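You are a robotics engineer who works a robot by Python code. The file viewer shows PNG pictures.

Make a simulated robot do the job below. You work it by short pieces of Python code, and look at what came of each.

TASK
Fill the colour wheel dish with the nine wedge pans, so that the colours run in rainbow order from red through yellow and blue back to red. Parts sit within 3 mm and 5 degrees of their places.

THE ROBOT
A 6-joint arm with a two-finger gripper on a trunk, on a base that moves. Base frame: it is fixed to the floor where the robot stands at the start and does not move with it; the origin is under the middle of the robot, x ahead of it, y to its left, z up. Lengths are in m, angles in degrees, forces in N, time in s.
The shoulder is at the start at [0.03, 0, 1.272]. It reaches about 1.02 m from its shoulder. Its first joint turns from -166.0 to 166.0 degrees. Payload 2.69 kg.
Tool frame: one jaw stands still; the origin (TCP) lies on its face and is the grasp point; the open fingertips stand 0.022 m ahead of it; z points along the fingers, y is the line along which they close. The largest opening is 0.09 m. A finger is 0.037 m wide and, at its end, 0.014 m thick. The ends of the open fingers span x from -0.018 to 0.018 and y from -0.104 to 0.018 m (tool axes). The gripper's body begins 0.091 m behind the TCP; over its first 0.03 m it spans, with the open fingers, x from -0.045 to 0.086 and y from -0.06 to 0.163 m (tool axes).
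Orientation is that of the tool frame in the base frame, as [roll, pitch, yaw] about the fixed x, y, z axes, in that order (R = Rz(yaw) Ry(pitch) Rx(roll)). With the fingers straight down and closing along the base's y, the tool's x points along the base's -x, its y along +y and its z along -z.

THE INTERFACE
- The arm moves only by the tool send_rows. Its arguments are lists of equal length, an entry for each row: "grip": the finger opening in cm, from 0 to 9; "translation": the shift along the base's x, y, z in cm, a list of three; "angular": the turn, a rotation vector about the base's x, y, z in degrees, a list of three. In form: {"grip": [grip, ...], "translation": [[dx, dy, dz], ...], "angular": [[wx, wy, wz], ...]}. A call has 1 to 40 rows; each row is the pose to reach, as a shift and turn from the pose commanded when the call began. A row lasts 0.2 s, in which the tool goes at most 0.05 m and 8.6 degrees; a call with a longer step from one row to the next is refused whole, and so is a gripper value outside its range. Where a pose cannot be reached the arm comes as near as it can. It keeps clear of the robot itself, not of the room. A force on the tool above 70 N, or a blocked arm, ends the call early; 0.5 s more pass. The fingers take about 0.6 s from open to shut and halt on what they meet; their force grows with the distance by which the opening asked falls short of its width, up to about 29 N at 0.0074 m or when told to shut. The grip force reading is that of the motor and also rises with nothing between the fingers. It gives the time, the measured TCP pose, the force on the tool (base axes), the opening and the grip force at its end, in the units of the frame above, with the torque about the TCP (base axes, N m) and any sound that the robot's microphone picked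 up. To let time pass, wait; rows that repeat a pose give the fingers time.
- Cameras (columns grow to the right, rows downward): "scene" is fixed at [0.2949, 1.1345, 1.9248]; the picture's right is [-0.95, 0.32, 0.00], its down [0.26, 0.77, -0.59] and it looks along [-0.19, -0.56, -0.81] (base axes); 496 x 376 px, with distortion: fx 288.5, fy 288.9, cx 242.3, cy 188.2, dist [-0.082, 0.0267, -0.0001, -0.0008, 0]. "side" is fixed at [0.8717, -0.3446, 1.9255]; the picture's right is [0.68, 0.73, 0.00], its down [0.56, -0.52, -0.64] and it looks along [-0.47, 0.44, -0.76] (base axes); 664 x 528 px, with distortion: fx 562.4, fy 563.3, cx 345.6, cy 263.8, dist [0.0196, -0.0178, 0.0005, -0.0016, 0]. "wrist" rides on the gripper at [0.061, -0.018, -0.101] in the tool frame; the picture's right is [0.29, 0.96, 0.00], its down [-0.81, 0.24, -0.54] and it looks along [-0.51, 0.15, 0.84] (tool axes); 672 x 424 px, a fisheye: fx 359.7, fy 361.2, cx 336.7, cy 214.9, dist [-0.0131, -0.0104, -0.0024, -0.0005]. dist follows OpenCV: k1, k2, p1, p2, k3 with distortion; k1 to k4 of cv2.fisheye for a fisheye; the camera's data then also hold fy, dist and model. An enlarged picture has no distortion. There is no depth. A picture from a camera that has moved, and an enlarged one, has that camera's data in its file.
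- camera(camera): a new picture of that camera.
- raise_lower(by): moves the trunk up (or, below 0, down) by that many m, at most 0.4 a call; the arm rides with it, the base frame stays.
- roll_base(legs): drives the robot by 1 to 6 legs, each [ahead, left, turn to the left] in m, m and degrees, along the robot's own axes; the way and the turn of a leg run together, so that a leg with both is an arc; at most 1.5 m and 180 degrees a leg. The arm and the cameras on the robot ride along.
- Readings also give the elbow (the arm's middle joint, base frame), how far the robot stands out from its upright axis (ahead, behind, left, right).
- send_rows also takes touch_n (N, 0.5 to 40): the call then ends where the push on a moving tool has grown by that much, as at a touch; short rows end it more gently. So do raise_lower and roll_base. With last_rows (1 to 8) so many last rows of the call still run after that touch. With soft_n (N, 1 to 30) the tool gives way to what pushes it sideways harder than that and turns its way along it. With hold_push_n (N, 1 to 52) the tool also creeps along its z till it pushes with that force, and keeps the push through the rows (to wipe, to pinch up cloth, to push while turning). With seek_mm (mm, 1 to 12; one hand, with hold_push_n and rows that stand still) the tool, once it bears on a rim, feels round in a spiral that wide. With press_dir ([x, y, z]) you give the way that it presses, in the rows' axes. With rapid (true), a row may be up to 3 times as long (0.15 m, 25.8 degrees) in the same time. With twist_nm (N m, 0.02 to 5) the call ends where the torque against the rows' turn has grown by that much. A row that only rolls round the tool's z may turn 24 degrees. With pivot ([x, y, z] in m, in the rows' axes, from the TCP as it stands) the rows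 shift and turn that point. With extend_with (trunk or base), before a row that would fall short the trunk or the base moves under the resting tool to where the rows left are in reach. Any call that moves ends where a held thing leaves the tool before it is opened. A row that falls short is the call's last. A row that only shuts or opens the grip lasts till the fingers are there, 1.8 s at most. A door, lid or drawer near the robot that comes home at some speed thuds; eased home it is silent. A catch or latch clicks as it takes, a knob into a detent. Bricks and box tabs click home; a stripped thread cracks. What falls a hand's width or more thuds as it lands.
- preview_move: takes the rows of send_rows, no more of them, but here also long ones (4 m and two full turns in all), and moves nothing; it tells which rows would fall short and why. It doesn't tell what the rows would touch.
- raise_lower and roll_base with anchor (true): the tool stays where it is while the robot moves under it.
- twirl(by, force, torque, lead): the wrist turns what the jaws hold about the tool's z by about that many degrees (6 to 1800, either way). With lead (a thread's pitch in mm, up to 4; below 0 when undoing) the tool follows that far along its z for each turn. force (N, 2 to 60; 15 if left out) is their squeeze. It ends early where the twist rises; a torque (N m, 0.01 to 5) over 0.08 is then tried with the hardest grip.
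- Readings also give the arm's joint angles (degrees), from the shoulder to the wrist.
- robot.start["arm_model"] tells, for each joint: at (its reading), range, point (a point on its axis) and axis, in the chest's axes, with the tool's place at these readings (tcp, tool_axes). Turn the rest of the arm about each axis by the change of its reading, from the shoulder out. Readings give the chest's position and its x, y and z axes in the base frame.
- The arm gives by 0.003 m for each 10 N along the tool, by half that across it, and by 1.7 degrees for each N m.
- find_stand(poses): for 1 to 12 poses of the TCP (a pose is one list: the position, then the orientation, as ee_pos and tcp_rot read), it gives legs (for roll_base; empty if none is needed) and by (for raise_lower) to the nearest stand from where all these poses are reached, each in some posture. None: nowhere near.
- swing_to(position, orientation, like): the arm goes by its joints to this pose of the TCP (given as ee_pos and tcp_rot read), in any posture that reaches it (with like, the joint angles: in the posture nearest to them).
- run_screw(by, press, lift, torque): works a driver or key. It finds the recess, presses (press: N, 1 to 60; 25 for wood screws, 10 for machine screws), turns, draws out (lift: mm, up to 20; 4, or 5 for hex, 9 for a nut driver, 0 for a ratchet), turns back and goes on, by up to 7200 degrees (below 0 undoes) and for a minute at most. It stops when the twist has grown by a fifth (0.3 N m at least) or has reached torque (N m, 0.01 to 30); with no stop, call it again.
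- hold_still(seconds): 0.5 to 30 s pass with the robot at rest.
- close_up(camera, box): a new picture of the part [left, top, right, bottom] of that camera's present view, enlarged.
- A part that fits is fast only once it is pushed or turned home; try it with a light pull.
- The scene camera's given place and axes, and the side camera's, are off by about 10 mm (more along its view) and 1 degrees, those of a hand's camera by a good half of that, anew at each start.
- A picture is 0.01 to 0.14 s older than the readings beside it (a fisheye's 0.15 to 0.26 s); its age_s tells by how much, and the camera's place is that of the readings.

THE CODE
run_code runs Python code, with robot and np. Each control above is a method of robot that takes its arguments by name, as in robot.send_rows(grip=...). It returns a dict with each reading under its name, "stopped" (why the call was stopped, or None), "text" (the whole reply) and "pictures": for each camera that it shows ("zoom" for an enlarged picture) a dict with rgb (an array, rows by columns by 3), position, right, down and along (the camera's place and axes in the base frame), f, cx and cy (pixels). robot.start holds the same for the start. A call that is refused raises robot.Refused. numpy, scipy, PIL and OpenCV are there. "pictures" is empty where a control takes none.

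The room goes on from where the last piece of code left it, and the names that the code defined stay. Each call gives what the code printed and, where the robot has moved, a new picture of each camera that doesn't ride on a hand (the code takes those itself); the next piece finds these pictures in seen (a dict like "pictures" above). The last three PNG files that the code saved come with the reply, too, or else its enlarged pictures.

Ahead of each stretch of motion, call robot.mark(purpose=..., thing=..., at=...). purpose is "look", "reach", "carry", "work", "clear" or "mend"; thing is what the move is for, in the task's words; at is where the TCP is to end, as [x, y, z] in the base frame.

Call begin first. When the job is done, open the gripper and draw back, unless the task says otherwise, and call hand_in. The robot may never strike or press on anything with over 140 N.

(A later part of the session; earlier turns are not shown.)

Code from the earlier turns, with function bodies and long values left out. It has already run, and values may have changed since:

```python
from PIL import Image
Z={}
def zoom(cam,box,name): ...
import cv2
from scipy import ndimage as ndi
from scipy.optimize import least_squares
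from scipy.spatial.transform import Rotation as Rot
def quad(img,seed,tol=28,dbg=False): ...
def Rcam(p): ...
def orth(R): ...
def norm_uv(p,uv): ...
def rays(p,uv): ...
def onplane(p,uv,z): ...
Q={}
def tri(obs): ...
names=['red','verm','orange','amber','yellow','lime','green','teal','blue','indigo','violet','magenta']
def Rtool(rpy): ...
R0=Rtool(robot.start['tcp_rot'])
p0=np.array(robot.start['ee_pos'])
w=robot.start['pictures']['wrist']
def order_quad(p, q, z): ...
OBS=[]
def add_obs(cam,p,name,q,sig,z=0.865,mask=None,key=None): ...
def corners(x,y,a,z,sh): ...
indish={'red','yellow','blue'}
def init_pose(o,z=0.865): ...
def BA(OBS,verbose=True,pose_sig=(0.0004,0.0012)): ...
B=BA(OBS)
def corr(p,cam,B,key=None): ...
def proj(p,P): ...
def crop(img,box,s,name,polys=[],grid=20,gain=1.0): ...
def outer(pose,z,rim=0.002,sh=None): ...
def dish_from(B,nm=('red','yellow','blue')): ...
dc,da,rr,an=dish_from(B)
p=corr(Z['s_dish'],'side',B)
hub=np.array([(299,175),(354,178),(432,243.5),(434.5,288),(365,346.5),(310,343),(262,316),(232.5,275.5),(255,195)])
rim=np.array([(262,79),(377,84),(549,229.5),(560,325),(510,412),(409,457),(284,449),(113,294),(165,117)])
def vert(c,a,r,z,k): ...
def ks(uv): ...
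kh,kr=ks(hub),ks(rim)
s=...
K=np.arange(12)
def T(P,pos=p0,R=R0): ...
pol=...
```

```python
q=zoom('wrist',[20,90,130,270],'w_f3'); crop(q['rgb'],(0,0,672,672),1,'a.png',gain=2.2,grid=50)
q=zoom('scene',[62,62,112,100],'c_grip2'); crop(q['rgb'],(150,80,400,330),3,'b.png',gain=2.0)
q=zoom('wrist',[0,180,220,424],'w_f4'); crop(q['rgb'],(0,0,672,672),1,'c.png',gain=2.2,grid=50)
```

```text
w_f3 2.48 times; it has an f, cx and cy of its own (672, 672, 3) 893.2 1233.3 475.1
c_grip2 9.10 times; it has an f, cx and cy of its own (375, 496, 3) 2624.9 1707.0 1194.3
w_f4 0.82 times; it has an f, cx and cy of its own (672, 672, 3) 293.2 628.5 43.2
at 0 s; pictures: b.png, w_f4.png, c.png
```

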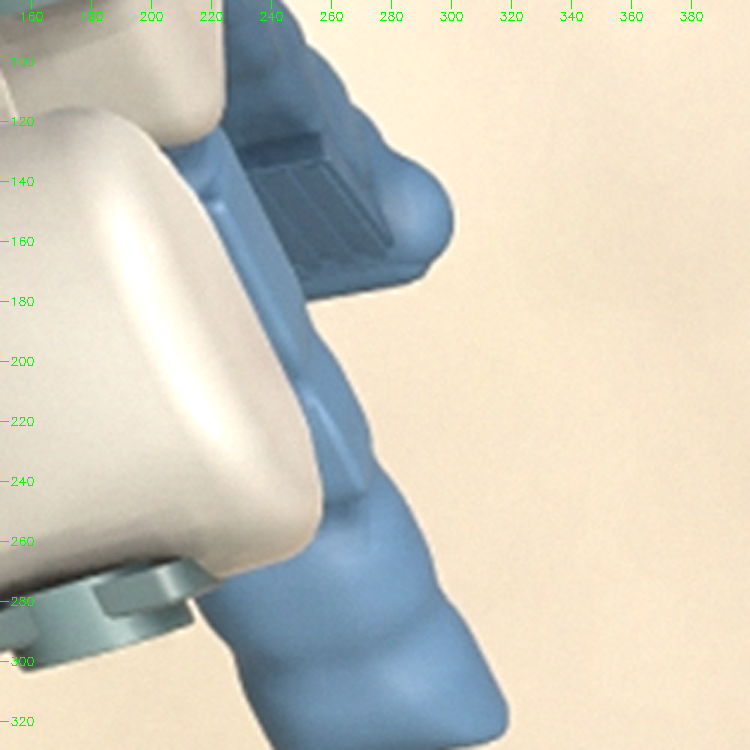

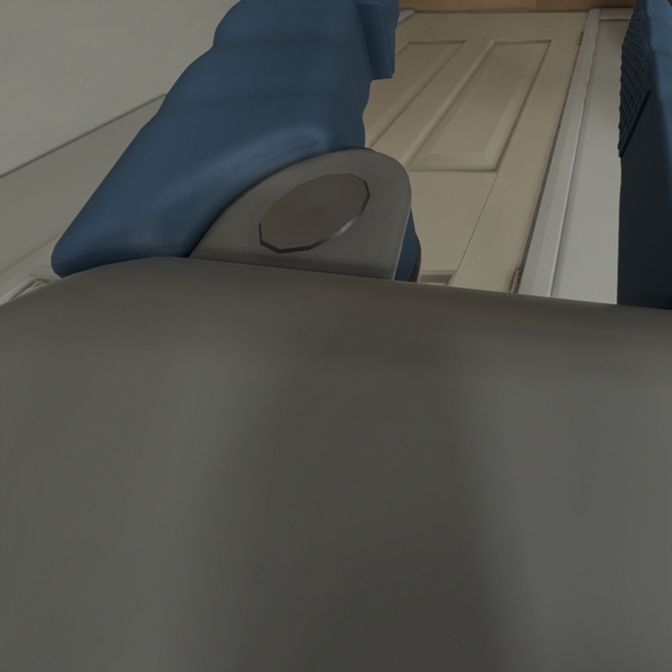

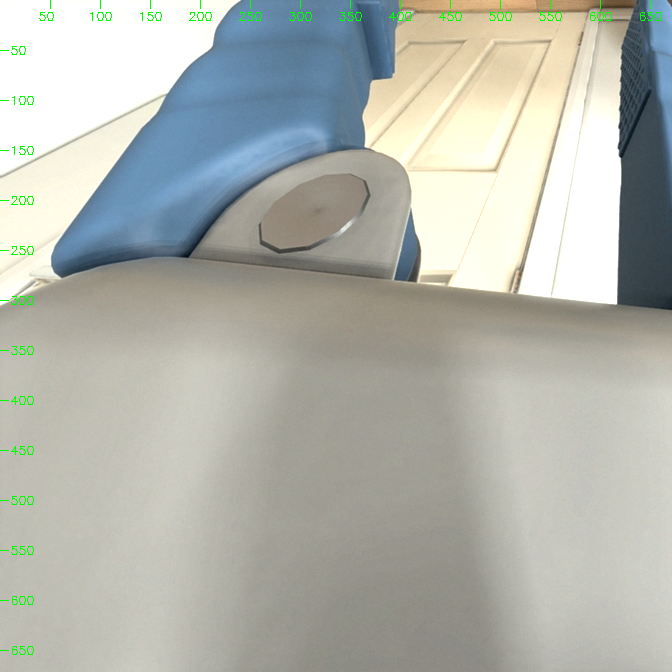

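View /workdir/runs/start0/a.png

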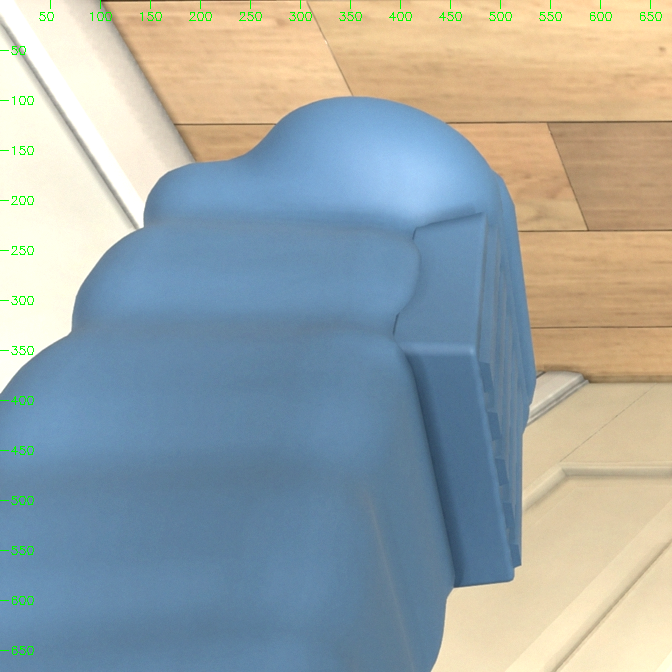

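```python
def tool_ray(p,uv,pos=p0,R=R0):
    return R.T@(np.array(p['position'])-pos), rays(p,uv)@R
def on_x(p,uv,x,pos=p0,R=R0):
    o,d=tool_ray(p,uv,pos,R); return o+d*((x-o[0])/d[:,0])[:,None]
def on_y(p,uv,y,pos=p0,R=R0):
    o,d=tool_ray(p,uv,pos,R); return o+d*((y-o[1])/d[:,1])[:,None]
np.set_printoptions(suppress=True,precision=4,linewidth=150)
wf4=corr(Z['w_f4'],'wrist',B); wf2=corr(Z['w_f2'],'wrist',B); wf=corr(Z['w_f'],'wrist',B)
for x in (0.018,0.022,0.026): print('pivot',on_x(wf4,[(317,210)],x))
print('pad corners near side',on_x(wf2,[(436,280),(430,362),(452,502),(385,355),(415,507),(392,292)],0.0165))
print('ball outline',on_x(wf2,[(355,209),(300,235),(440,250),(455,290),(228,275),(245,252)],0.018))
print('fixed pad',on_x(wf,[(325,400),(292,104),(300,94)],0.018), on_y(wf,[(325,400),(292,104),(228,612),(228,275)],0.0))
sg=corr(Z['s_grip'],'side',B); cg=corr(Z['c_grip2'],'scene',B)
print('side ball centre etc',on_x(sg,[(242,437),(242,468),(272,437),(300,350),(263,412),(205,459),(150,390)],-0.018))
print('scene ball',on_x(cg,[(285,150),(255,133),(280,160)],-0.018))
o1,d1=tool_ray(sg,[(242,437)]);o2,d2=tool_ray(cg,[(284,151)]);print(tri([(o1,d1[0]),(o2,d2[0])]))
```

```text
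pivot [[ 0.018  -0.0433 -0.083 ]]
pivot [[ 0.022  -0.041  -0.0847]]
pivot [[ 0.026  -0.0387 -0.0865]]
pad corners near side [[ 0.0165 -0.0826 -0.0121]
 [ 0.0165 -0.0679 -0.0357]
 [ 0.0165 -0.0505 -0.059 ]
 [ 0.0165 -0.0727 -0.0366]
 [ 0.0165 -0.0528 -0.0606]
 [ 0.0165 -0.0837 -0.0198]]
ball outline [[ 0.018  -0.1067  0.0043]
 [ 0.018  -0.1023 -0.012 ]
 [ 0.018  -0.0874 -0.0034]
 [ 0.018  -0.0766 -0.0168]
 [ 0.018  -0.0966 -0.0292]
 [ 0.018  -0.1011 -0.0219]]
fixed pad [[ 0.018   0.0011 -0.0468]
 [ 0.018   0.001   0.0143]
 [ 0.018   0.0023  0.0189]] [[ 0.0205  0.     -0.05  ]
 [ 0.0202  0.      0.0084]
 [-0.0061  0.     -0.0492]
 [-0.0106  0.      0.0133]]
side ball centre etc [[-0.018  -0.0995 -0.0101]
 [-0.018  -0.1019  0.0139]
 [-0.018  -0.0899  0.0104]
 [-0.018  -0.0748 -0.037 ]
 [-0.018  -0.0909 -0.015 ]
 [-0.018  -0.1125 -0.0181]
 [-0.018  -0.122  -0.0977]]
scene ball [[-0.018  -0.2459  0.0815]
 [-0.018  -0.198   0.0416]
 [-0.018  -0.2237  0.0739]]
(array([-0.0005, -0.1015,  0.0043]), [np.float64(0.01333661694340686), np.float64(0.01333661694340686)])
at 0 s; pictures: none, as the robot has not moved
```

```python
def refine_edge(img,pts,cen,rng=5):
    im=cv2.GaussianBlur(img.astype(np.float32),(3,3),0); ch=im[...,0]-im[...,2]*0.8
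    out=[]
    for p in np.array(pts,float):
        n=(p-cen)/np.linalg.norm(p-cen); s=np.arange(-rng,rng+.01,.25); P=p+s[:,None]*n
        v=ndi.map_coordinates(ch,[P[:,1],P[:,0]],order=1); out.append(P[np.argmax(np.gradient(v))])
    return np.array(out)
wf3=corr(Z['w_f3'],'wrist',B)
e1=refine_edge(wf3['rgb'],[(280,125),(300,108),(330,98),(360,96),(400,101),(440,120),(470,143),(490,166)],np.array([370,250]),8)
e1b=refine_edge(wf3['rgb'],[(517,225),(525,290),(533,355)],np.array([300,300]),8)
e2=refine_edge(sg['rgb'],[(226,463),(240,468),(258,464),(269,452),(272,438),(270,425)],np.array([242,437]))
e3=refine_edge(cg['rgb'],[(289,134),(297,141),(301,153),(298,163)],np.array([283,152]))
e3b=refine_edge(cg['rgb'],[(280,175),(268,177),(256,179)],np.array([265,140]))
def segdist(o,d,a,b):
    ts=np.linspace(0,1,201); P=a+ts[:,None]*(b-a)
    return np.min(np.linalg.norm(np.cross(P-o,d),axis=1))
def cres(x):
    yc,zc,r,h=x[:4]; out=[]
    for p,e,sh in ((wf3,np.r_[e1,e1b],x[4:7]),(sg,e2,x[7:10]),(cg,np.r_[e3,e3b],x[10:13])):
        o,D=tool_ray(p,e)
        out+=[(segdist(o+sh,d,np.array([-h,yc,zc]),np.array([h,yc,zc]))-r)/0.0002 for d in D]
    return np.r_[out,x[4:7]/0.003,x[7:]/0.001,(yc+r+0.0898)/0.002]
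s=least_squares(cres,np.r_[-0.0995,-0.005,0.009,0.012,np.zeros(9)],x_scale=0.001,diff_step=None)
print(s.x,np.sqrt(np.diag(np.linalg.inv(s.jac.T@s.jac)))[:4],s.fun.round(1))
```

```text
[-0.0983 -0.003   0.0105  0.0119  0.0008 -0.0008  0.002   0.0016 -0.0002 -0.0006  0.0015 -0.0002  0.0004] [0.0008 0.0011 0.0002 0.0008] [-1.   0.1  0.7  0.7  0.8  0.2 -1.1 -2.1  0.6  0.6  0.7 -3.1 -0.1  2.3  1.4 -0.1 -3.4  0.9  2.  -0.2 -3.7  1.4  1.2  1.   0.3 -0.3  0.7  1.6 -0.2
 -0.6  1.5 -0.2  0.4  1. ]
at 0 s; pictures: none, as the robot has not moved
```

```python
print(on_x(wf,[(300,94),(330,100),(360,115),(385,145),(400,180),(408,230),(425,265),(437,315),(505,340),(535,410)],0.015))
slot={n:da-i*np.pi/6 for i,n in enumerate(names)}
def topview(B,extra=[],name='a.png',S=2000,skip=()):
    im=np.full((1150,800,3),255,np.uint8)
    f=lambda P:np.c_[(P[:,0]-0.42)*S,(0.665-P[:,1])*S]
    for n,ps in B['pose'].items():
        if n in skip: continue
        P=f(outer(ps,0,0.0018)); cv2.polylines(im,[np.round(P*16).astype(np.int32)],True,(0,0,0),1,cv2.LINE_AA,4); cv2.putText(im,n,tuple((P.mean(0)-[20,0]).astype(int)),0,0.45,(200,0,0),1)
    for P,c in extra: cv2.polylines(im,[np.round(f(P)*16).astype(np.int32)],True,c,1,cv2.LINE_AA,4)
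    Image.fromarray(im).save(name)
def fingers(ps,off,flip=False,gap=0.002,op=0.055):
    x,y,a=ps; u=np.array([np.cos(a),np.sin(a)]); v=np.array([-u[1],u[0]])
    if flip: u=-u
    o=np.array([x,y])+u*(0.0222+gap)+v*off
    F=np.array([o+v*s+u*t for s,t in ((-.0185,0),(.0185,0),(.0185,.014),(-.0185,.014))])
    C=np.array([o+v*(np.sign(np.cos(t))*0.012+0.0105*np.cos(t))+u*(-op-0.0105+0.0105*np.sin(t)) for t in np.linspace(0,2*np.pi,40)])
    return [(F,(0,0,255)),(C,(0,160,0))]
ex=[(vert(dc,da,0.0394,0,K),(150,150,150)),(vert(dc,da,0.0868,0,K),(150,150,150))]
for n in ['lime','teal','orange','violet','magenta','indigo','verm']: ex+=fingers(B['pose'][n],0)
ex+=fingers(B['pose']['green'],0.010)
topview(B,ex)
A=outer(B['pose']['amber'],0,0.0018)[:,:2];G=outer(B['pose']['green'],0,0.0018)[:,:2]
print(A,G)
ps_=corr(robot.start['pictures']['side'],'side',B)
print('table edge',onplane(ps_,[(352,418),(585,37),(357,400),(460,239),(592,290),(517,485)],0.82))
def rpy_of(R): return Rot.from_matrix(R).as_euler('xyz',degrees=True)
def Rpsi(psi):
    y=np.array([np.cos(psi),np.sin(psi),0]); z=np.array([0,0,-1.]); return np.c_[np.cross(y,z),y,z]
poses=[[*B['pose'][n][:2],0.85,*rpy_of(Rpsi(B['pose'][n][2]))] for n in names if n not in indish]
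print(robot.find_stand(poses=[list(map(float,p)) for p in poses]))
```

```text
[[ 0.015   0.0037  0.0272]
 [ 0.015   0.0086  0.0282]
 [ 0.015   0.0132  0.0255]
 [ 0.015   0.016   0.0165]
 [ 0.015   0.0166  0.0059]
 [ 0.015   0.0156 -0.0078]
 [ 0.015   0.0164 -0.0153]
 [ 0.015   0.016  -0.0252]
 [ 0.015   0.0233 -0.0267]
 [ 0.015   0.0236 -0.0374]]
[[0.7709 0.1925]
 [0.7723 0.2384]
 [0.7323 0.229 ]
 [0.7541 0.1885]] [[0.7095 0.2816]
 [0.7285 0.2396]
 [0.7602 0.2656]
 [0.7229 0.2925]]
table edge [[ 0.5006  0.0167  0.82  ]
 [-0.0545  1.7764  0.82  ]
 [ 0.4778  0.0523  0.82  ]
 [ 0.3201  0.5784  0.82  ]
 [ 0.6526  0.69    0.82  ]
 [ 0.8161  0.1607  0.82  ]]
{'stopped': None, 'text': 'legs: [[0.075, 0.225, 0.0]]\nby: -0.1', 'legs': [[0.075, 0.225, 0.0]], 'by': -0.1, 'pictures': {}}
at 0 s; pictures: scene, side, a.png
```

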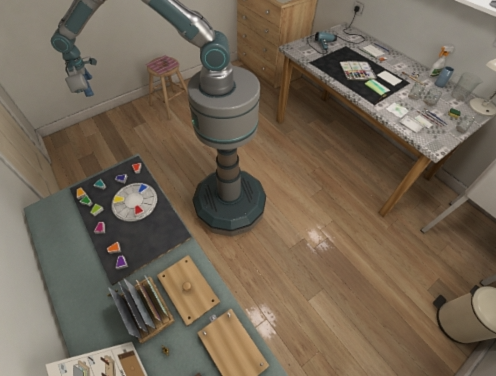

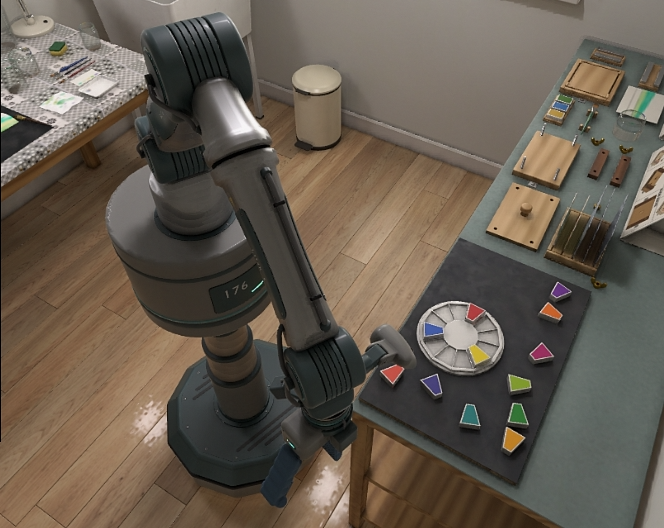

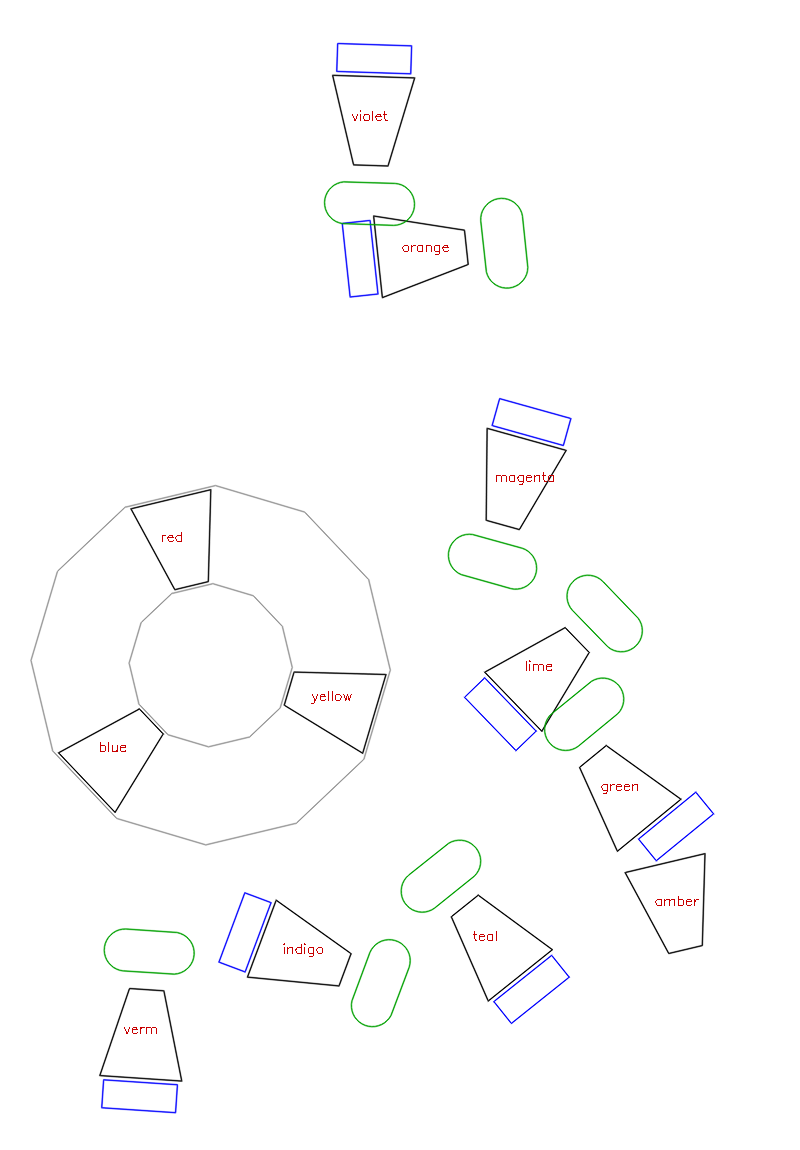

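```python
zoom('side',[530,170,640,300],'s_rack'); zoom('scene',[95,255,195,355],'c_rack')
AM=robot.start['arm_model']; JI=[0,1,3,4,5,6]
def fk(q,chest,CA=np.eye(3)):
    R=np.eye(3); t=np.zeros(3)
    for k,j in enumerate(JI):
        a=np.array(AM['axis'][j]); a/=np.linalg.norm(a); pt=np.array(AM['point'][j])
        Rj=Rot.from_rotvec(a*np.radians(q[k]-AM['at'][j])).as_matrix()
        t=t+R@(pt-Rj@pt); R=R@Rj
    return chest+CA@(R@np.array(AM['tcp'])+t), CA@R@np.array(AM['tool_axes']).T
def ik(p,R,chest):
    psi=np.degrees(np.arctan2(R[1,1],R[0,1])); th=np.degrees(np.arctan2(p[1]-chest[1],p[0]-chest[0]-0.026))
    q0=np.array([-th,45,85,0,50,(90+th-psi+180)%360-180])
    def r(q):
        pp,RR=fk(q,chest); return np.r_[(pp-p)*10,Rot.from_matrix(orth(RR)@R.T).as_rotvec()]
    s=least_squares(r,q0); return s.x,np.abs(s.fun).max()
HL=0.0222
plan={'verm':(True,-0.008,0),'indigo':(False,-0.007,0),'teal':(True,0.008,0),'lime':(True,-0.008,0),'green':(False,0.011,13),'amber':(False,0.007,0),'magenta':(False,0.007,0),'orange':(False,0,12),'violet':(False,0,12)}
def tcp_for(ps,ztop,flip,off,g=0.0125,gap=0):
    x,y,a=ps; u=np.array([np.cos(a),np.sin(a),0]); v=np.array([-u[1],u[0],0])
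    p=np.array([x,y,ztop-g+0.022])+v*off+(-u if flip else u)*(HL+gap)
    return p,Rpsi(a+(np.pi if flip else 0))
def slotpose(n): return np.r_[dc+0.0631*np.array([np.cos(slot[n]),np.sin(slot[n])]),slot[n]]
for ch in ([0.06,0.26,1.17],):
  ch=np.array(ch);print(ch)
  for n,(fl,off,tl) in plan.items():
    p,R=tcp_for(B['pose'][n],B['zm'],fl,off); q,e=ik(p,R,ch)
    p2,R2=tcp_for(slotpose(n),B['zd'],fl,off); a=slot[n]
    R2=Rot.from_rotvec(np.array([-np.sin(a),np.cos(a),0])*np.radians(tl)).as_matrix()@R2
    q2,e2=ik(p2,R2,ch); print(n,q.round(0),round(e,3),q2.round(0),round(e2,3))
```

```text
s_rack 4.04 times; it has an f, cx and cy of its own (524, 664, 3) 2271.5 -633.9 377.8
c_rack 3.52 times; it has an f, cx and cy of its own (375, 496, 3) 1014.9 601.5 -236.1
[0.06 0.26 1.17]
verm [ 13.  41. 127.  -0.  12.  -9.] 0.0 [ -13.   44.  117.    0.   20. -150.] 0.0
indigo [  7.  45. 117.   0.  19. -77.] 0.0 [ -9.  38. 136.   1.   6. -95.] 0.0
teal [  4.  52.  96.   0.  32. -43.] 0.0 [ -4.  41. 123.   0.  16.  20.] 0.0
lime [-8. 57. 85.  0. 38. 54.] 0.0 [ -5.  43. 118.   0.  19. -39.] 0.0
green [  0.  62.  74.   0.  45. 141.] 0.0 [  7.  45. 114.  26.  28. 135.] 0.0
amber [  2.  61.  76.   0.  44. -16.] 0.0 [-11.  48. 106.   0.  27.  87.] 0.0
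magenta [-18.  56.  86.   0.  38.  33.] 0.0 [-19.  39. 130.   1.  11. -25.] 0.0
orange [-28.  54.  93.   0.  34. -68.] 0.0 [-17.  51.  99.  -8.  41.  70.] 0.0
violet [-35.  58.  82.   0.  40.  37.] 0.0 [-20.  38. 141.  41. -11. -95.] 0.0
at 0 s; pictures: s_rack.png, c_rack.png
```

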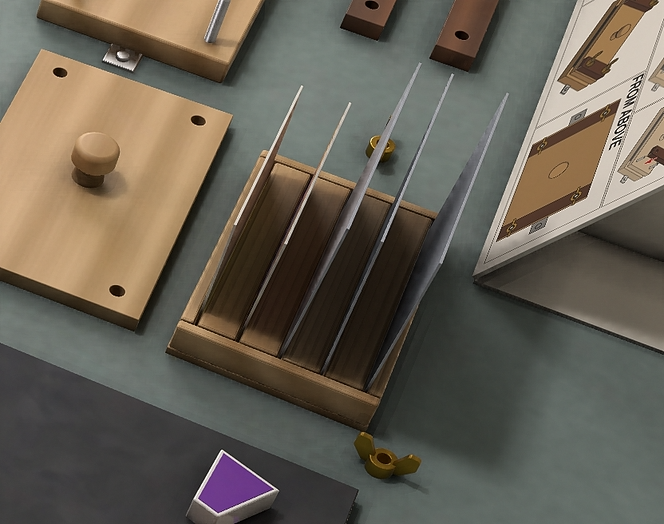

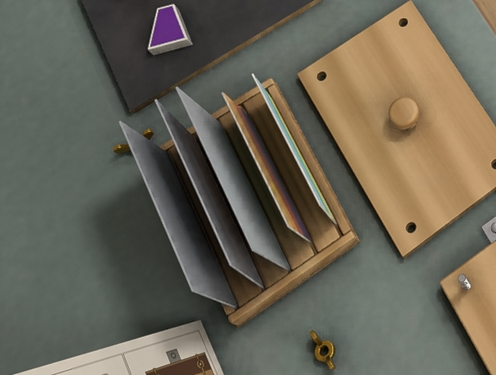

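```python
sr=corr(Z['s_rack'],'side',B); cr=corr(Z['c_rack'],'scene',B)
for a,b in [((444,245),(119,122)),((383,241),(155,99)),((347,229),(177,87)),((286,244),(222,93)),((235,224),(252,74)),((507,93),(191,290)),((452,74),(229,265)),((420,63),(250,254)),((302,86),(312,200))]:
    print(tri([(sr['position'],rays(sr,a)[0]),(cr['position'],rays(cr,b)[0])]))
```

```text
(array([0.6179, 0.7459, 0.9662]), [np.float64(0.0005730716231427529), np.float64(0.0005730716231423624)])
(array([0.5888, 0.7313, 0.9574]), [np.float64(0.0002912921777449908), np.float64(0.00029129217774522193)])
(array([0.5687, 0.7257, 0.9561]), [np.float64(0.0001753495818459499), np.float64(0.0001753495818460742)])
(array([0.5388, 0.7289, 0.9175]), [np.float64(8.582703349552707e-05), np.float64(8.582703349567545e-05)])
(array([0.5083, 0.7195, 0.9183]), [np.float64(0.00013694730940670507), np.float64(0.0001369473094069422)])
(array([0.5717, 0.9045, 0.9576]), [np.float64(0.0005083683607263194), np.float64(0.0005083683607260772)])
(array([0.5391, 0.895 , 0.9573]), [np.float64(0.0006912610612907055), np.float64(0.0006912610612906491)])
(array([0.5204, 0.8913, 0.956 ]), [np.float64(0.0017483499211812814), np.float64(0.0017483499211808327)])
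(array([0.4689, 0.8553, 0.9231]), [np.float64(0.001700041463314331), np.float64(0.0017000414633141512)])
at 0 s; pictures: none, as the robot has not moved
```

```python
q=zoom('side',[335,305,435,390],'s_box'); crop(q['rgb'],(0,0,664,524),1,'a.png',gain=1.4,grid=50)
q=zoom('scene',[58,62,100,100],'c_box'); crop(q['rgb'],(0,0,496,375),2,'b.png',gain=1.4,grid=50)
```

```text
s_box 6.18 times; it has an f, cx and cy of its own (524, 664, 3) 3474.5 88.5 -254.0
c_box 9.14 times; it has an f, cx and cy of its own (375, 496, 3) 2636.1 1791.2 1200.2
at 0 s; pictures: a.png, c_box.png, b.png
```

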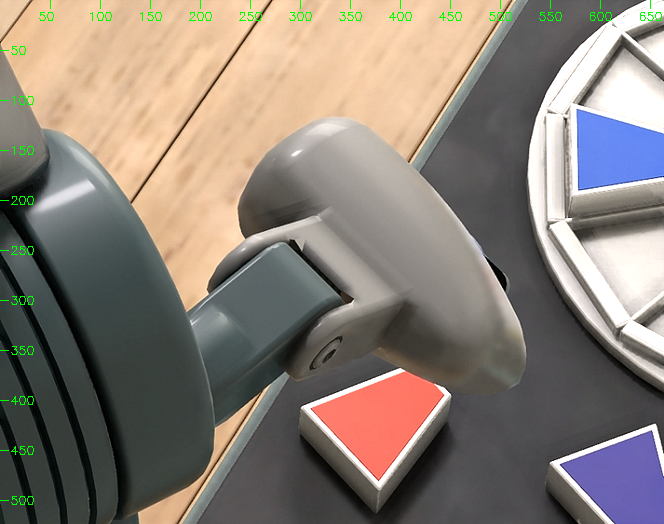

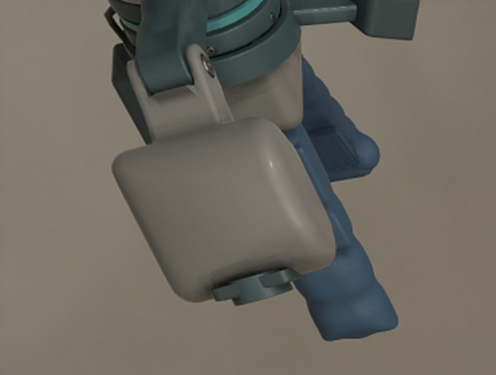

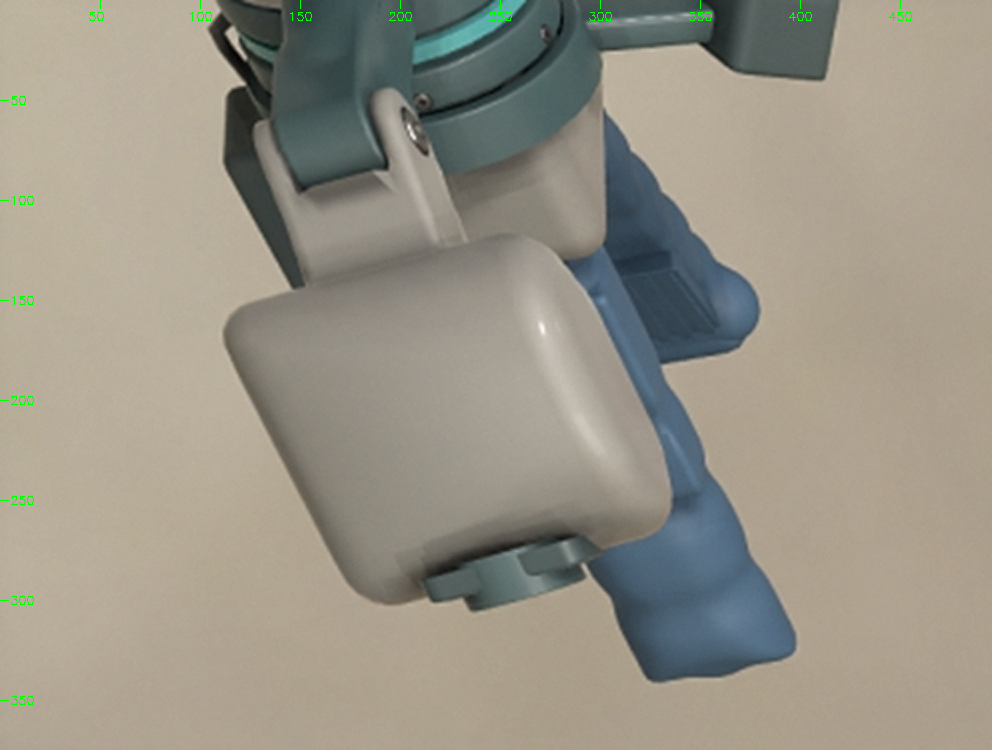

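```python
sb=corr(Z['s_box'],'side',B); cb=corr(Z['c_box'],'scene',B)
oa=[(240,205),(255,168),(290,135),(335,117),(370,128),(410,165),(460,225),(510,295),(525,345),(520,380),(495,393),(450,385),(400,365),(243,230)]
ob=[(112,168),(122,153),(150,145),(250,117),(272,125),(300,165),(325,210),(336,250),(328,267),(300,275),(195,302),(175,292),(145,235)]
def sdbox(P,c,hs,ang,r):
    Rr=Rot.from_rotvec([ang,0,0]).as_matrix(); q=np.abs((P-c)@Rr)-(hs-r)
    return np.linalg.norm(np.maximum(q,0),axis=1)+np.minimum(q.max(1),0)-r
def bres(x):
    out=[]
    for p,e in ((sb,oa),(cb,ob)):
        o,D=tool_ray(p,e)
        for d in D:
            t0=(np.array([0,.13,-.14])-o)@d; P=o+d*(t0+np.linspace(-.1,.1,801))[:,None]
            out.append(sdbox(P,x[:3],x[3:6],x[6],x[7]).min())
    return np.array(out)*1000
best=min([least_squares(bres,[0,.13,-.14,.04,.02,.04,a,.01],x_scale=0.01) for a in (-.6,-.3,0,.3,.6)],key=lambda s:s.cost)
print(best.x,best.fun.round(1))
c,hs,ang,r=best.x[:3],best.x[3:6],best.x[6],best.x[7]
Rr=Rot.from_rotvec([ang,0,0]).as_matrix()
for sy in (-1,1):
  for sz in (-1,1): print(c+Rr@((hs-r)*[0,sy,sz]),r)
for a,b in (((505,287),(250,300)),((492,262),(275,285))):
    o1,d1=tool_ray(sb,a);o2,d2=tool_ray(cb,b);print(tri([(o1,d1[0]),(o2,d2[0])]))
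```

```text
[ 0.0045  0.2952 -0.4797  0.042   0.0001  0.4518  0.4197 -0.0498] [-0.  0.  0. -0.  0.  0.  0. -0. -0.  0. -0.  0.  0. -0.  0. -0. -0. -0. -0.  0. -0.  0. -0.  0.  0.  0.  0.]
[ 0.0045  0.454  -0.9582] -0.04983295990054172
[ 0.0045  0.0452 -0.0419] -0.04983295990054172
[ 0.0045  0.5451 -0.9175] -0.04983295990054172
[ 0.0045  0.1363 -0.0012] -0.04983295990054172
(array([-0.0035,  0.1629, -0.0965]), [np.float64(0.005211778904464277), np.float64(0.005211778904464378)])
(array([ 0.0053,  0.163 , -0.1   ]), [np.float64(0.008477730717051064), np.float64(0.008477730717051052)])
at 0 s; pictures: none, as the robot has not moved
```

```python
plan={'verm':(True,-0.008,0),'indigo':(False,-0.007,0),'violet':(True,-0.008,0),'lime':(True,-0.008,0),'teal':(True,0.008,0),'green':(False,0.011,13),'amber':(False,0.007,0),'magenta':(False,0.0,12),'orange':(False,0,12)}
ch=np.array([0.053,0.25,1.272])
for n,(fl,off,tl) in plan.items():
    p,R=tcp_for(B['pose'][n],B['zm'],fl,off); q,e=ik(p,R,ch)
    p2,R2=tcp_for(slotpose(n),B['zd'],fl,off); a=slot[n]
    R2=Rot.from_rotvec(np.array([-np.sin(a),np.cos(a),0])*np.radians(tl)).as_matrix()@R2
    q2,e2=ik(p2,R2,ch); print(n,q.round(0),round(e,3),q2.round(0),round(e2,3))
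robot.mark(purpose='reach',thing='red-orange wedge pan',at=[0.657,0.111,1.115])
last=robot.roll_base(legs=[[0.05,0.25,0]])
print(last['text'])
```

```text
verm [ 11.  57. 121.   0.   2.  -7.] 0.0 [ -14.   58.  110.    0.   12. -150.] 0.0
indigo [  6.  59. 111.   0.  11. -75.] 0.0 [-11.  55. 129.  -1.  -4. -91.] 0.0
violet [ -32.   69.   79.    0.   33. -147.] 0.0 [-14.  56. 121.   1.   4. 119.] 0.0
lime [-9. 69. 78.  0. 33. 55.] 0.0 [ -6.  57. 112.   0.  11. -38.] 0.0
teal [  3.  65.  90.   0.  26. -42.] 0.0 [ -5.  56. 117.   0.   7.  21.] 0.0
green [ -1.  74.  66.   0.  41. 141.] 0.0 [  6.  59. 108.  36.  21. 126.] 0.0
amber [  2.  73.  68.   0.  39. -15.] 0.0 [-12.  61.  99.   0.  20.  88.] 0.0
magenta [-18.  69.  77.   0.  34.  33.] 0.0 [-27.  56. 124.  73. -12. -90.] 0.0
orange [-28.  66.  85.   0.  29. -68.] 0.0 [-18.  64.  92.  -9.  36.  72.] 0.0
t: 2.2
ee_pos: [0.6548, 0.107, 1.1148]
tcp_rot: [179.8, -0.2, 180.0]
wrist_force: [-0.6, 0.7, -0.4]
ft_torque: [0.01, 0.01, -0.02]
opening: 0.0898
grip_force: 0.2
joint angles: [13.7, 37.5, 0.0, 93.2, 0.1, 49.3, -13.8]
elbow: [0.3496, 0.182, 1.5727]
trunk travel left (down, up): [-0.341, 0.199]
robot x, y, heading: [0.0488, 0.2486, -0.2]
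stands out: [0.662, 0.27, 0.27, 0.27]
chest position: [0.0546, 0.2478, 1.2729]
chest axes: [[1.0, -0.0017, -0.0035], [0.0017, 1.0, 0.0005], [0.0035, -0.0005, 1.0]]
at 2 s; pictures: scene, side
```

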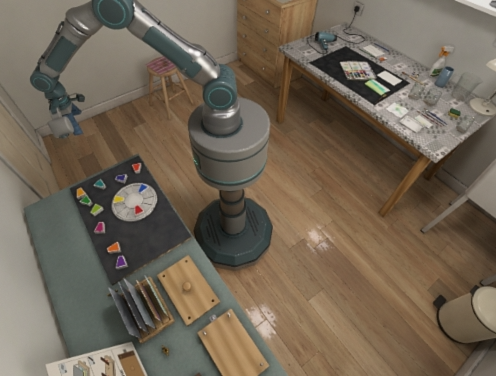

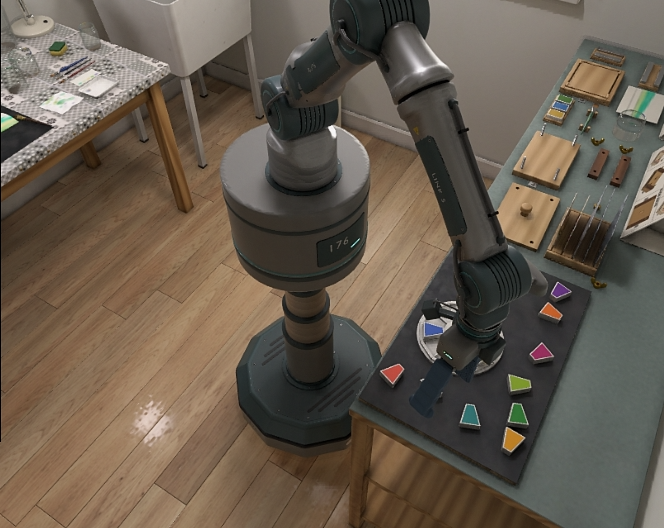

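```python
for zc in (1.12,1.07,1.02):
  ch=np.array([0.0546,0.2478,zc]); print(zc)
  for n,(fl,off,tl) in plan.items():
    p,R=tcp_for(B['pose'][n],B['zm'],fl,off); q,e=ik(p,R,ch)
    p2,R2=tcp_for(slotpose(n),B['zd'],fl,off); a=slot[n]
    R2=Rot.from_rotvec(np.array([-np.sin(a),np.cos(a),0])*np.radians(tl)).as_matrix()@R2
    q2,e2=ik(p2,R2,ch); print(n,q.round(0),round(e,3),q2.round(0),round(e2,3))
w1=robot.camera(camera='wrist'); print(w1.keys()); w=w1['pictures']['wrist']; Image.fromarray(w['rgb']).save('a.png')
R1=Rtool(last['tcp_rot']); print('cam in tool',R1.T@(w['position']-last['ee_pos']), R1.T@Rcam(w))
```

```text
1.12
verm [ 11.  34. 128.   0.  18.  -7.] 0.0 [ -15.   38.  116.    0.   26. -149.] 0.0
indigo [  6.  38. 117.   0.  25. -75.] 0.0 [-11.  30. 136.   0.  14. -93.] 0.0
violet [ -32.   52.   85.    0.   43. -146.] 0.0 [-14.  33. 127.   0.  20. 120.] 0.0
lime [-9. 53. 84.  0. 43. 55.] 0.0 [ -6.  37. 118.   0.  25. -38.] 0.0
teal [  3.  47.  96.   0.  37. -42.] 0.0 [ -6.  35. 123.   0.  22.  22.] 0.0
green [ -1.  58.  73.   0.  49. 142.] 0.0 [  6.  39. 114.  23.  33. 141.] 0.0
amber [  1.  57.  75.   0.  48. -15.] 0.0 [-12.  43. 105.   0.  33.  88.] 0.0
magenta [-18.  53.  84.   0.  44.  34.] 0.0 [-27.  33. 131. -41.  17.  23.] 0.0
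orange [-29.  49.  91.   0.  40. -68.] 0.0 [-18.  46.  98.  -7.  47.  70.] 0.0
1.07
verm [ 11.  27. 128.   0.  25.  -7.] 0.0 [ -15.   32.  116.    0.   32. -149.] 0.0
indigo [  6.  32. 117.   0.  31. -75.] 0.0 [-11.  22. 136.   0.  22. -93.] 0.0
violet [ -32.   48.   85.    0.   48. -146.] 0.0 [-14.  27. 127.   0.  27. 121.] 0.0
lime [-9. 48. 84.  0. 48. 55.] 0.0 [ -6.  31. 118.   0.  31. -38.] 0.0
teal [  3.  42.  96.   0.  42. -42.] 0.0 [ -5.  29. 123.   0.  29.  22.] 0.0
green [ -1.  53.  73.   0.  54. 142.] 0.0 [  6.  33. 114.  20.  39. 145.] 0.0
amber [  1.  52.  75.   0.  52. -15.] 0.0 [-12.  37. 105.   0.  38.  88.] 0.0
magenta [-18.  48.  84.   0.  48.  34.] 0.0 [-27.  25. 131. -30.  23.  11.] 0.0
orange [-29.  45.  91.   0.  44. -68.] 0.0 [-18.  41.  98.  -6.  52.  69.] 0.0
1.02
verm [ 11.  21. 127.   0.  32.  -7.] 0.0 [ -15.   26.  115.    0.   39. -149.] 0.0
indigo [  6.  27. 116.   0.  37. -75.] 0.0 [-11.  15. 135.   0.  30. -92.] 0.0
violet [ -32.   44.   84.    0.   53. -146.] 0.0 [-14.  20. 126.   0.  34. 121.] 0.0
lime [-9. 44. 84.  0. 53. 55.] 0.0 [ -6.  25. 117.   0.  38. -38.] 0.0
teal [  3.  38.  96.   0.  47. -42.] 0.0 [ -5.  23. 122.   0.  36.  22.] 0.0
green [ -1.  50.  72.   0.  58. 142.] 0.0 [  6.  28. 113.  18.  45. 148.] 0.0
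amber [  1.  48.  74.   0.  57. -15.] 0.0 [-12.  32. 104.   0.  44.  88.] 0.0
magenta [-18.  44.  83.   0.  53.  34.] 0.0 [-27.  19. 130. -23.  30.   4.] 0.0
orange [-29.  40.  90.   0.  49. -68.] 0.0 [-18.  37.  97.  -6.  57.  68.] 0.0
dict_keys(['stopped', 'text', 'taken', 'pictures'])
cam in tool [ 0.0613 -0.0176 -0.1003] [[ 0.288  -0.8079 -0.5141]
 [ 0.9577  0.2444  0.1524]
 [ 0.0025 -0.5362  0.844 ]]
at 2 s; pictures: a.png
```

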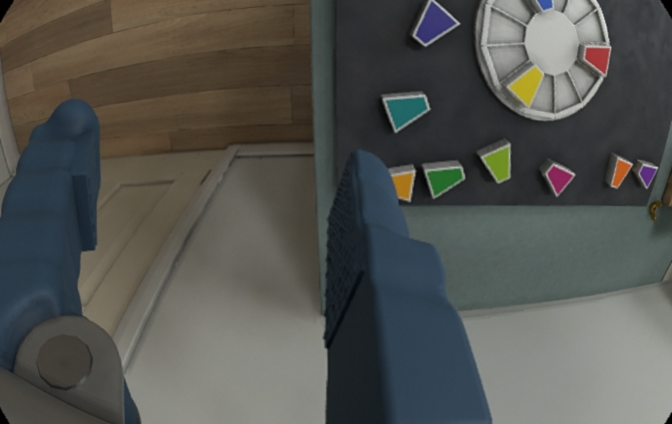

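```python
SZ={'wrist':(672,424),'side':(664,528),'scene':(496,376)}
def zoom_on(cam,full,P,margin=1.5,minw=None):
    uv=proj(full,P); c=(uv.min(0)+uv.max(0))/2; W,H=SZ[cam]
    h=max((uv.max(0)-uv.min(0)).max()*margin/2,(minw or W/6)/2)
    hh=h if cam=='wrist' else h*H/W*1.0
    hh=max(hh,(uv.max(0)-uv.min(0))[1]*margin/2)
    box=[int(max(0,c[0]-h)),int(max(0,c[1]-hh)),int(min(W,c[0]+h)),int(min(H,c[1]+hh))]
    return robot.close_up(camera=cam,box=box)['pictures']['zoom']
def ztop(n): return B['zd'] if (n in indish or n.endswith('_d')) else B['zm']
def match(q,pred):
    best=min(((np.abs(np.roll(qq,k,0)-pred).sum(),np.roll(qq,k,0).tolist()) for qq in (q,q[::-1]) for k in range(4)))
    return np.array(best[1])
def shape_err(p,q,z):
    P=onplane(p,q,z); u=P[1]+P[2]-P[0]-P[3]
    s=least_squares(lambda x:(corners(*x[:3],z,np.array(B['sh'])*x[3])-P)[:,:2].ravel()*1000,[*P.mean(0)[:2],np.arctan2(u[1],u[0]),1.0])
    return s.x,np.abs(s.fun).max()
live=set(names); VIEW={}
def observe(key,cam='wrist',which=None,add=True,sig=0.6,maxerr=0.6):
    full=robot.camera(camera=cam)['pictures'][cam]; VIEW[key]=full; fc=corr(full,cam,B); W,H=SZ[cam]; got={}
    for n in (which or sorted(live)):
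        P=corners(*B['pose'][n],ztop(n),B['sh'])
        if (((P-fc['position'])@fc['along'])<0.02).any(): continue
        uv=proj(fc,P)
        if (uv<3).any() or (uv>[W-3,H-3]).any(): continue
        try: zp=zoom_on(cam,fc,P)
        except robot.Refused as e: print(n,e); continue
        zc=corr(zp,cam,B); pred=proj(zc,P); sd=pred.mean(0); hh,ww=zp['rgb'].shape[:2]
        if not(3<sd[0]<ww-3 and 3<sd[1]<hh-3): continue
        try: q=quad(zp['rgb'],sd)
        except Exception as e: q=None
        if q is None or not np.isfinite(q).all(): continue
        q=match(q,pred); x,e=shape_err(zc,q,ztop(n))
        if e>maxerr or abs(x[3]-1)>0.07: continue
        got[n]=x; print(' ',key,n,'d mm',((x[:2]-B['pose'][n][:2])*1000).round(1),'da',round((np.degrees(x[2]-B['pose'][n][2])+180)%360-180,2),'scale',round(x[3],4),'err',round(e,2))
        if add:
            rng=np.linalg.norm(P.mean(0)-fc['position'])
            OBS.append(dict(cam=cam,pos=np.array(zp['position']),R=orth(Rcam(zp)),name=n,n=norm_uv(zp,q),sig=max(sig/zp['f'],0.00008/rng),mask=np.ones(4),key=key))
    return got
observe('w1')
B=BA(OBS)
```

```text
w1 green d mm [-0.  -2.5] da 0.1 scale 0.9982 err 0.02
  w1 lime d mm [-0.1 -2.9] da 0.11 scale 0.9989 err 0.02
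  w1 magenta d mm [-0.3 -3.1] da 0.11 scale 0.9969 err 0.04
  w1 orange d mm [-0.3 -3.6] da 0.16 scale 0.9962 err 0.06
  w1 red d mm [ 0.2 -3.6] da 0.1 scale 0.9979 err 0.03
  w1 teal d mm [ 0.2 -2.5] da 0.12 scale 0.9974 err 0.02
  w1 violet d mm [-0.3 -4. ] da 0.24 scale 0.9994 err 0.07
  w1 yellow d mm [ 0.1 -3.1] da 0.11 scale 0.9974 err 0.06
rms 0.3179486096517863
side [-3.  -1.7  5.2] [ 0.12 -0.14 -0.67] sd [3.6 3.5 3.9] [0.11 0.12 0.13]
scene [-4.4  1.4 18.5] [-0.85  0.4  -0.35] sd [4.2 4.  4.8] [0.1  0.12 0.14]
wrist [ 0.8  0.9 -0.9] [0.55 0.02 0.28] sd [3.  3.1 3.1] [0.1  0.1  0.13]
z [0.8468 0.8548] [0.0034 0.0034] shape [0.0405 0.0144 0.0361]
amber [0.7556 0.2099] 103.3 [3.2 3.1]
blue [0.4796 0.2867] -136.6 [3.1 3.1]
green [0.7287 0.2672] -50.8 [3.2 3.1]
indigo [0.571  0.1863] 159.5 [3.1 3. ]
lime [0.6911 0.3267] -136.1 [3.2 3.1]
magenta [0.6761 0.4203] 74.3 [3.2 3.2]
orange [0.6303 0.5344] -173.9 [3.3 3.3]
red [0.5106 0.3905] 103.4 [3.2 3.2]
teal [0.6649 0.193 ] -51.4 [3.1 3.1]
verm [0.4917 0.1469] -93.9 [3.1 3.1]
violet [0.6056 0.5994] 88.2 [3.3 3.4]
yellow [0.5852 0.3117] -16.6 [3.1 3.1]
at 2 s; pictures: 036_zoom.png, 037_zoom.png, 038_zoom.png
```

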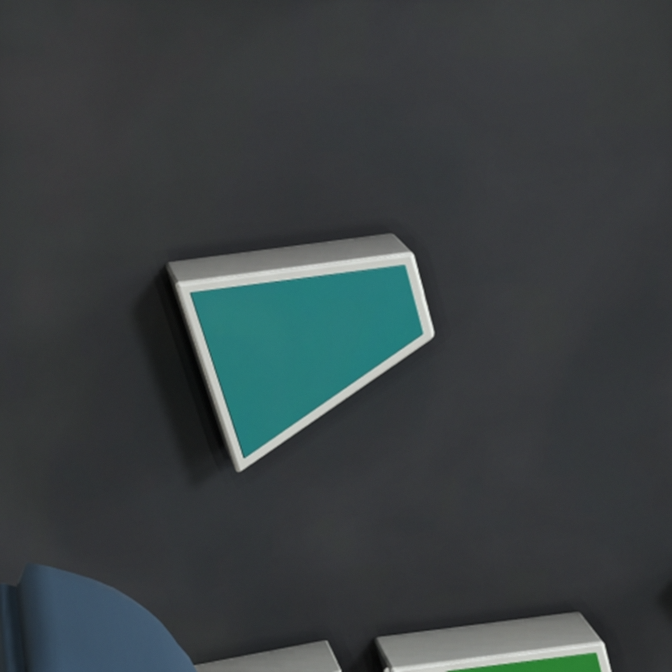

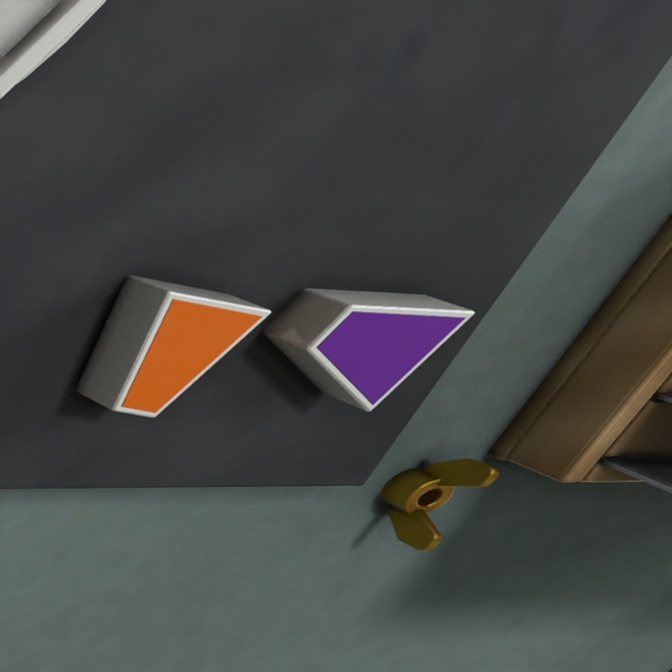

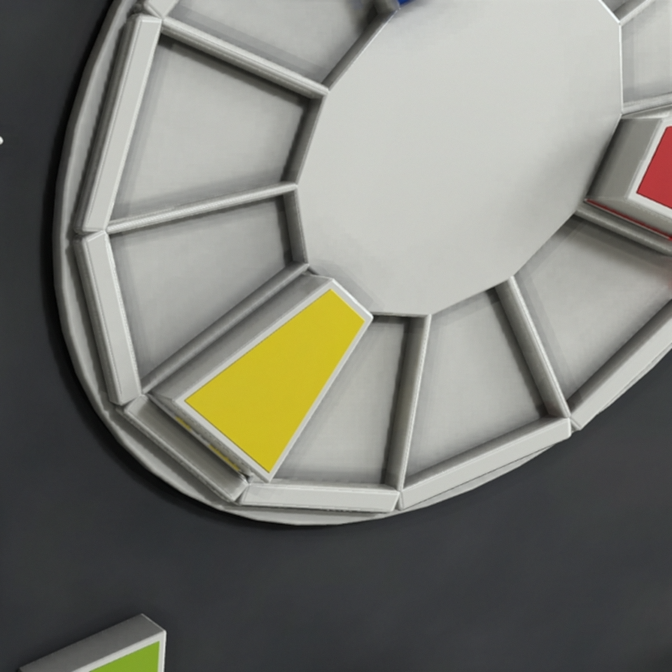

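```python
def Rof(psi,tv): return Rot.from_rotvec(tv).as_matrix()@Rpsi(psi)
def state_from(r,psi_ref):
    R=Rtool(r['tcp_rot']); z=R[:,2]; ax=np.cross([0,0,-1.],z); s=np.linalg.norm(ax)
    tv=ax/s*np.arcsin(s) if s>1e-9 else np.zeros(3)
    R2=Rot.from_rotvec(-tv).as_matrix()@R; psi=np.arctan2(R2[1,1],R2[0,1]); psi+=2*np.pi*np.round((psi_ref-psi)/(2*np.pi))
    return np.r_[r['ee_pos'],psi,tv]
def rows_for(S,S0):
    R0_=Rof(S0[3],S0[4:7]); ang=[]; prev=np.zeros(3)
    for s in S:
        rv=Rot.from_matrix(Rof(s[3],s[4:7])@R0_.T).as_rotvec(); a=np.linalg.norm(rv)
        if a>1e-6:
            alt=rv*(a-2*np.pi)/a
            if np.linalg.norm(alt-prev)<np.linalg.norm(rv-prev): rv=alt
        ang.append(np.degrees(rv)); prev=rv
    return dict(grip=[float(round(s[7]*100,3)) for s in S],translation=[[float(v) for v in np.round((s[:3]-S0[:3])*100,3)] for s in S],angular=[[float(v) for v in np.round(a,3)] for a in ang])
def retime(D,vmax=0.04,wmax=8.3,ramp=2.5,vfun=None):
    # D: dense states (N x 8); returns rows with eased speed
    v=np.full(len(D)-1,vmax) if vfun is None else np.minimum(vmax,vfun((D[1:]+D[:-1])/2))
    d=np.diff(D,axis=0); dt=np.maximum(np.linalg.norm(d[:,:3],axis=1)/v,np.degrees(np.sqrt(d[:,3]**2+(d[:,4:7]**2).sum(1)))/wmax)+1e-9
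    t=np.r_[0,np.cumsum(dt)]; Ttot=t[-1]; r=min(ramp,Ttot); n=int(np.ceil(Ttot+r*0.8))
    tt=np.linspace(0,n,n*50+1); sp=np.clip(np.minimum(tt,n-tt)/max(r*0.8,1e-3),0,1); cs=np.r_[0,np.cumsum((sp[1:]+sp[:-1])/2)]; cs=cs/cs[-1]*Ttot
    return np.array([[np.interp(x,t,D[:,k]) for k in range(8)] for x in cs[50::50]])
def line(a,b,n=200): return a+(b-a)*np.linspace(0,1,n)[:,None]
def sm(x): x=np.clip(x,0,1); return x*x*(3-2*x)
def arc(a,b,zsafe,up=0.02,down=0.0,n=600):
    # rise straight by `up`, blend into the travel at zsafe, and come down straight over the last `down`
    s=np.linspace(0,1,n); f0=0.12 if up>0 else 0; f1=0.88 if down>0 else 1
    h=sm((s-f0)/(f1-f0)); D=a+(b-a)*h[:,None]
    za=a[2]+(zsafe-a[2])*np.sin(np.clip(s/0.35,0,1)*np.pi/2); zb=b[2]+(zsafe-b[2])*np.sin(np.clip((1-s)/0.35,0,1)*np.pi/2)
    D[:,2]=np.where(s<0.5,za,zb); return D
LOG=[]
def send(S,show=True,**kw):
    global CMD,last
    for i in range(0,len(S),40):
        part=S[i:i+40]; last=robot.send_rows(**rows_for(part,CMD),**kw)
        if last['stopped']:
            g=part[-1][7]; CMD=np.r_[state_from(last,CMD[3] if abs(part[-1][3]-CMD[3])<2 else (CMD[3]+part[-1][3])/2),g]; print('STOPPED',last['stopped']); break
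        CMD=part[-1].copy()
    m=state_from(last,CMD[3])
    if show: print('t',last['t'],'pos',last['ee_pos'],'err mm',((m[:3]-CMD[:3])*1000).round(1),'deg',np.degrees(m[3:]-CMD[3:7]).round(2),'F',last['wrist_force'],'open',last['opening'],'gf',last['grip_force'],'j',last['joint angles'],'chest',last['chest position'][2], last.get('sound',''))
    return last
def pick_state(n,dz=0,gap=0.003,op=0.056,g=0.0125,ref=None):
    fl,off,tl=plan[n]; ps=B['pose'][n]; p,_=tcp_for(ps,B['zm'],fl,off,g=g,gap=gap); p[2]+=dz
    psi=ps[2]+(np.pi if fl else 0); lo=np.radians(-85)+np.arctan2(p[1]-0.248,p[0]-0.08); psi=lo+(psi-lo)%(2*np.pi)
    return np.r_[p,psi,0,0,0,op]
tgt=pick_state('verm',dz=0.04); print(tgt)
robot.mark(purpose='reach',thing='red-orange wedge pan',at=[float(v) for v in tgt[:3]])
last=robot.raise_lower(by=-0.19); print(last['text'])
CMD=np.r_[state_from(last,np.pi/2),0.09]
S=retime(line(CMD,tgt)); print(len(S)); print(robot.preview_move(**rows_for(S,CMD))['text'])
send(S)
```

```text
[0.4854 0.1726 0.8963 1.5032 0.     0.     0.     0.056 ]
t: 5.0
ee_pos: [0.6541, 0.1075, 0.9265]
tcp_rot: [179.8, -0.1, 180.0]
wrist_force: [-0.4, -0.1, 1.0]
ft_torque: [0.0, 0.05, -0.02]
opening: 0.0898
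grip_force: 0.0
joint angles: [13.7, 37.8, 0.0, 93.1, 0.1, 49.1, -13.8]
elbow: [0.3505, 0.1794, 1.382]
trunk travel left (down, up): [-0.151, 0.389]
robot x, y, heading: [0.0487, 0.2484, -0.2]
stands out: [0.662, 0.27, 0.27, 0.27]
chest position: [0.0533, 0.2468, 1.0839]
chest axes: [[1.0, -0.0019, -0.0034], [0.0019, 1.0, 0.0007], [0.0034, -0.0007, 1.0]]
7
every row is in reach
t 7.9 pos [0.486, 0.1727, 0.8972] err mm [0.6 0.1 0.9] deg [-0.03 -0.09  0.11  0.  ] F [0.2, 0.1, -0.4] open 0.0559 gf 0.0 j [10.3, 22.5, 0.0, 128.3, -0.2, 29.0, -6.3] chest 1.0834
at 8 s; pictures: scene, side
```

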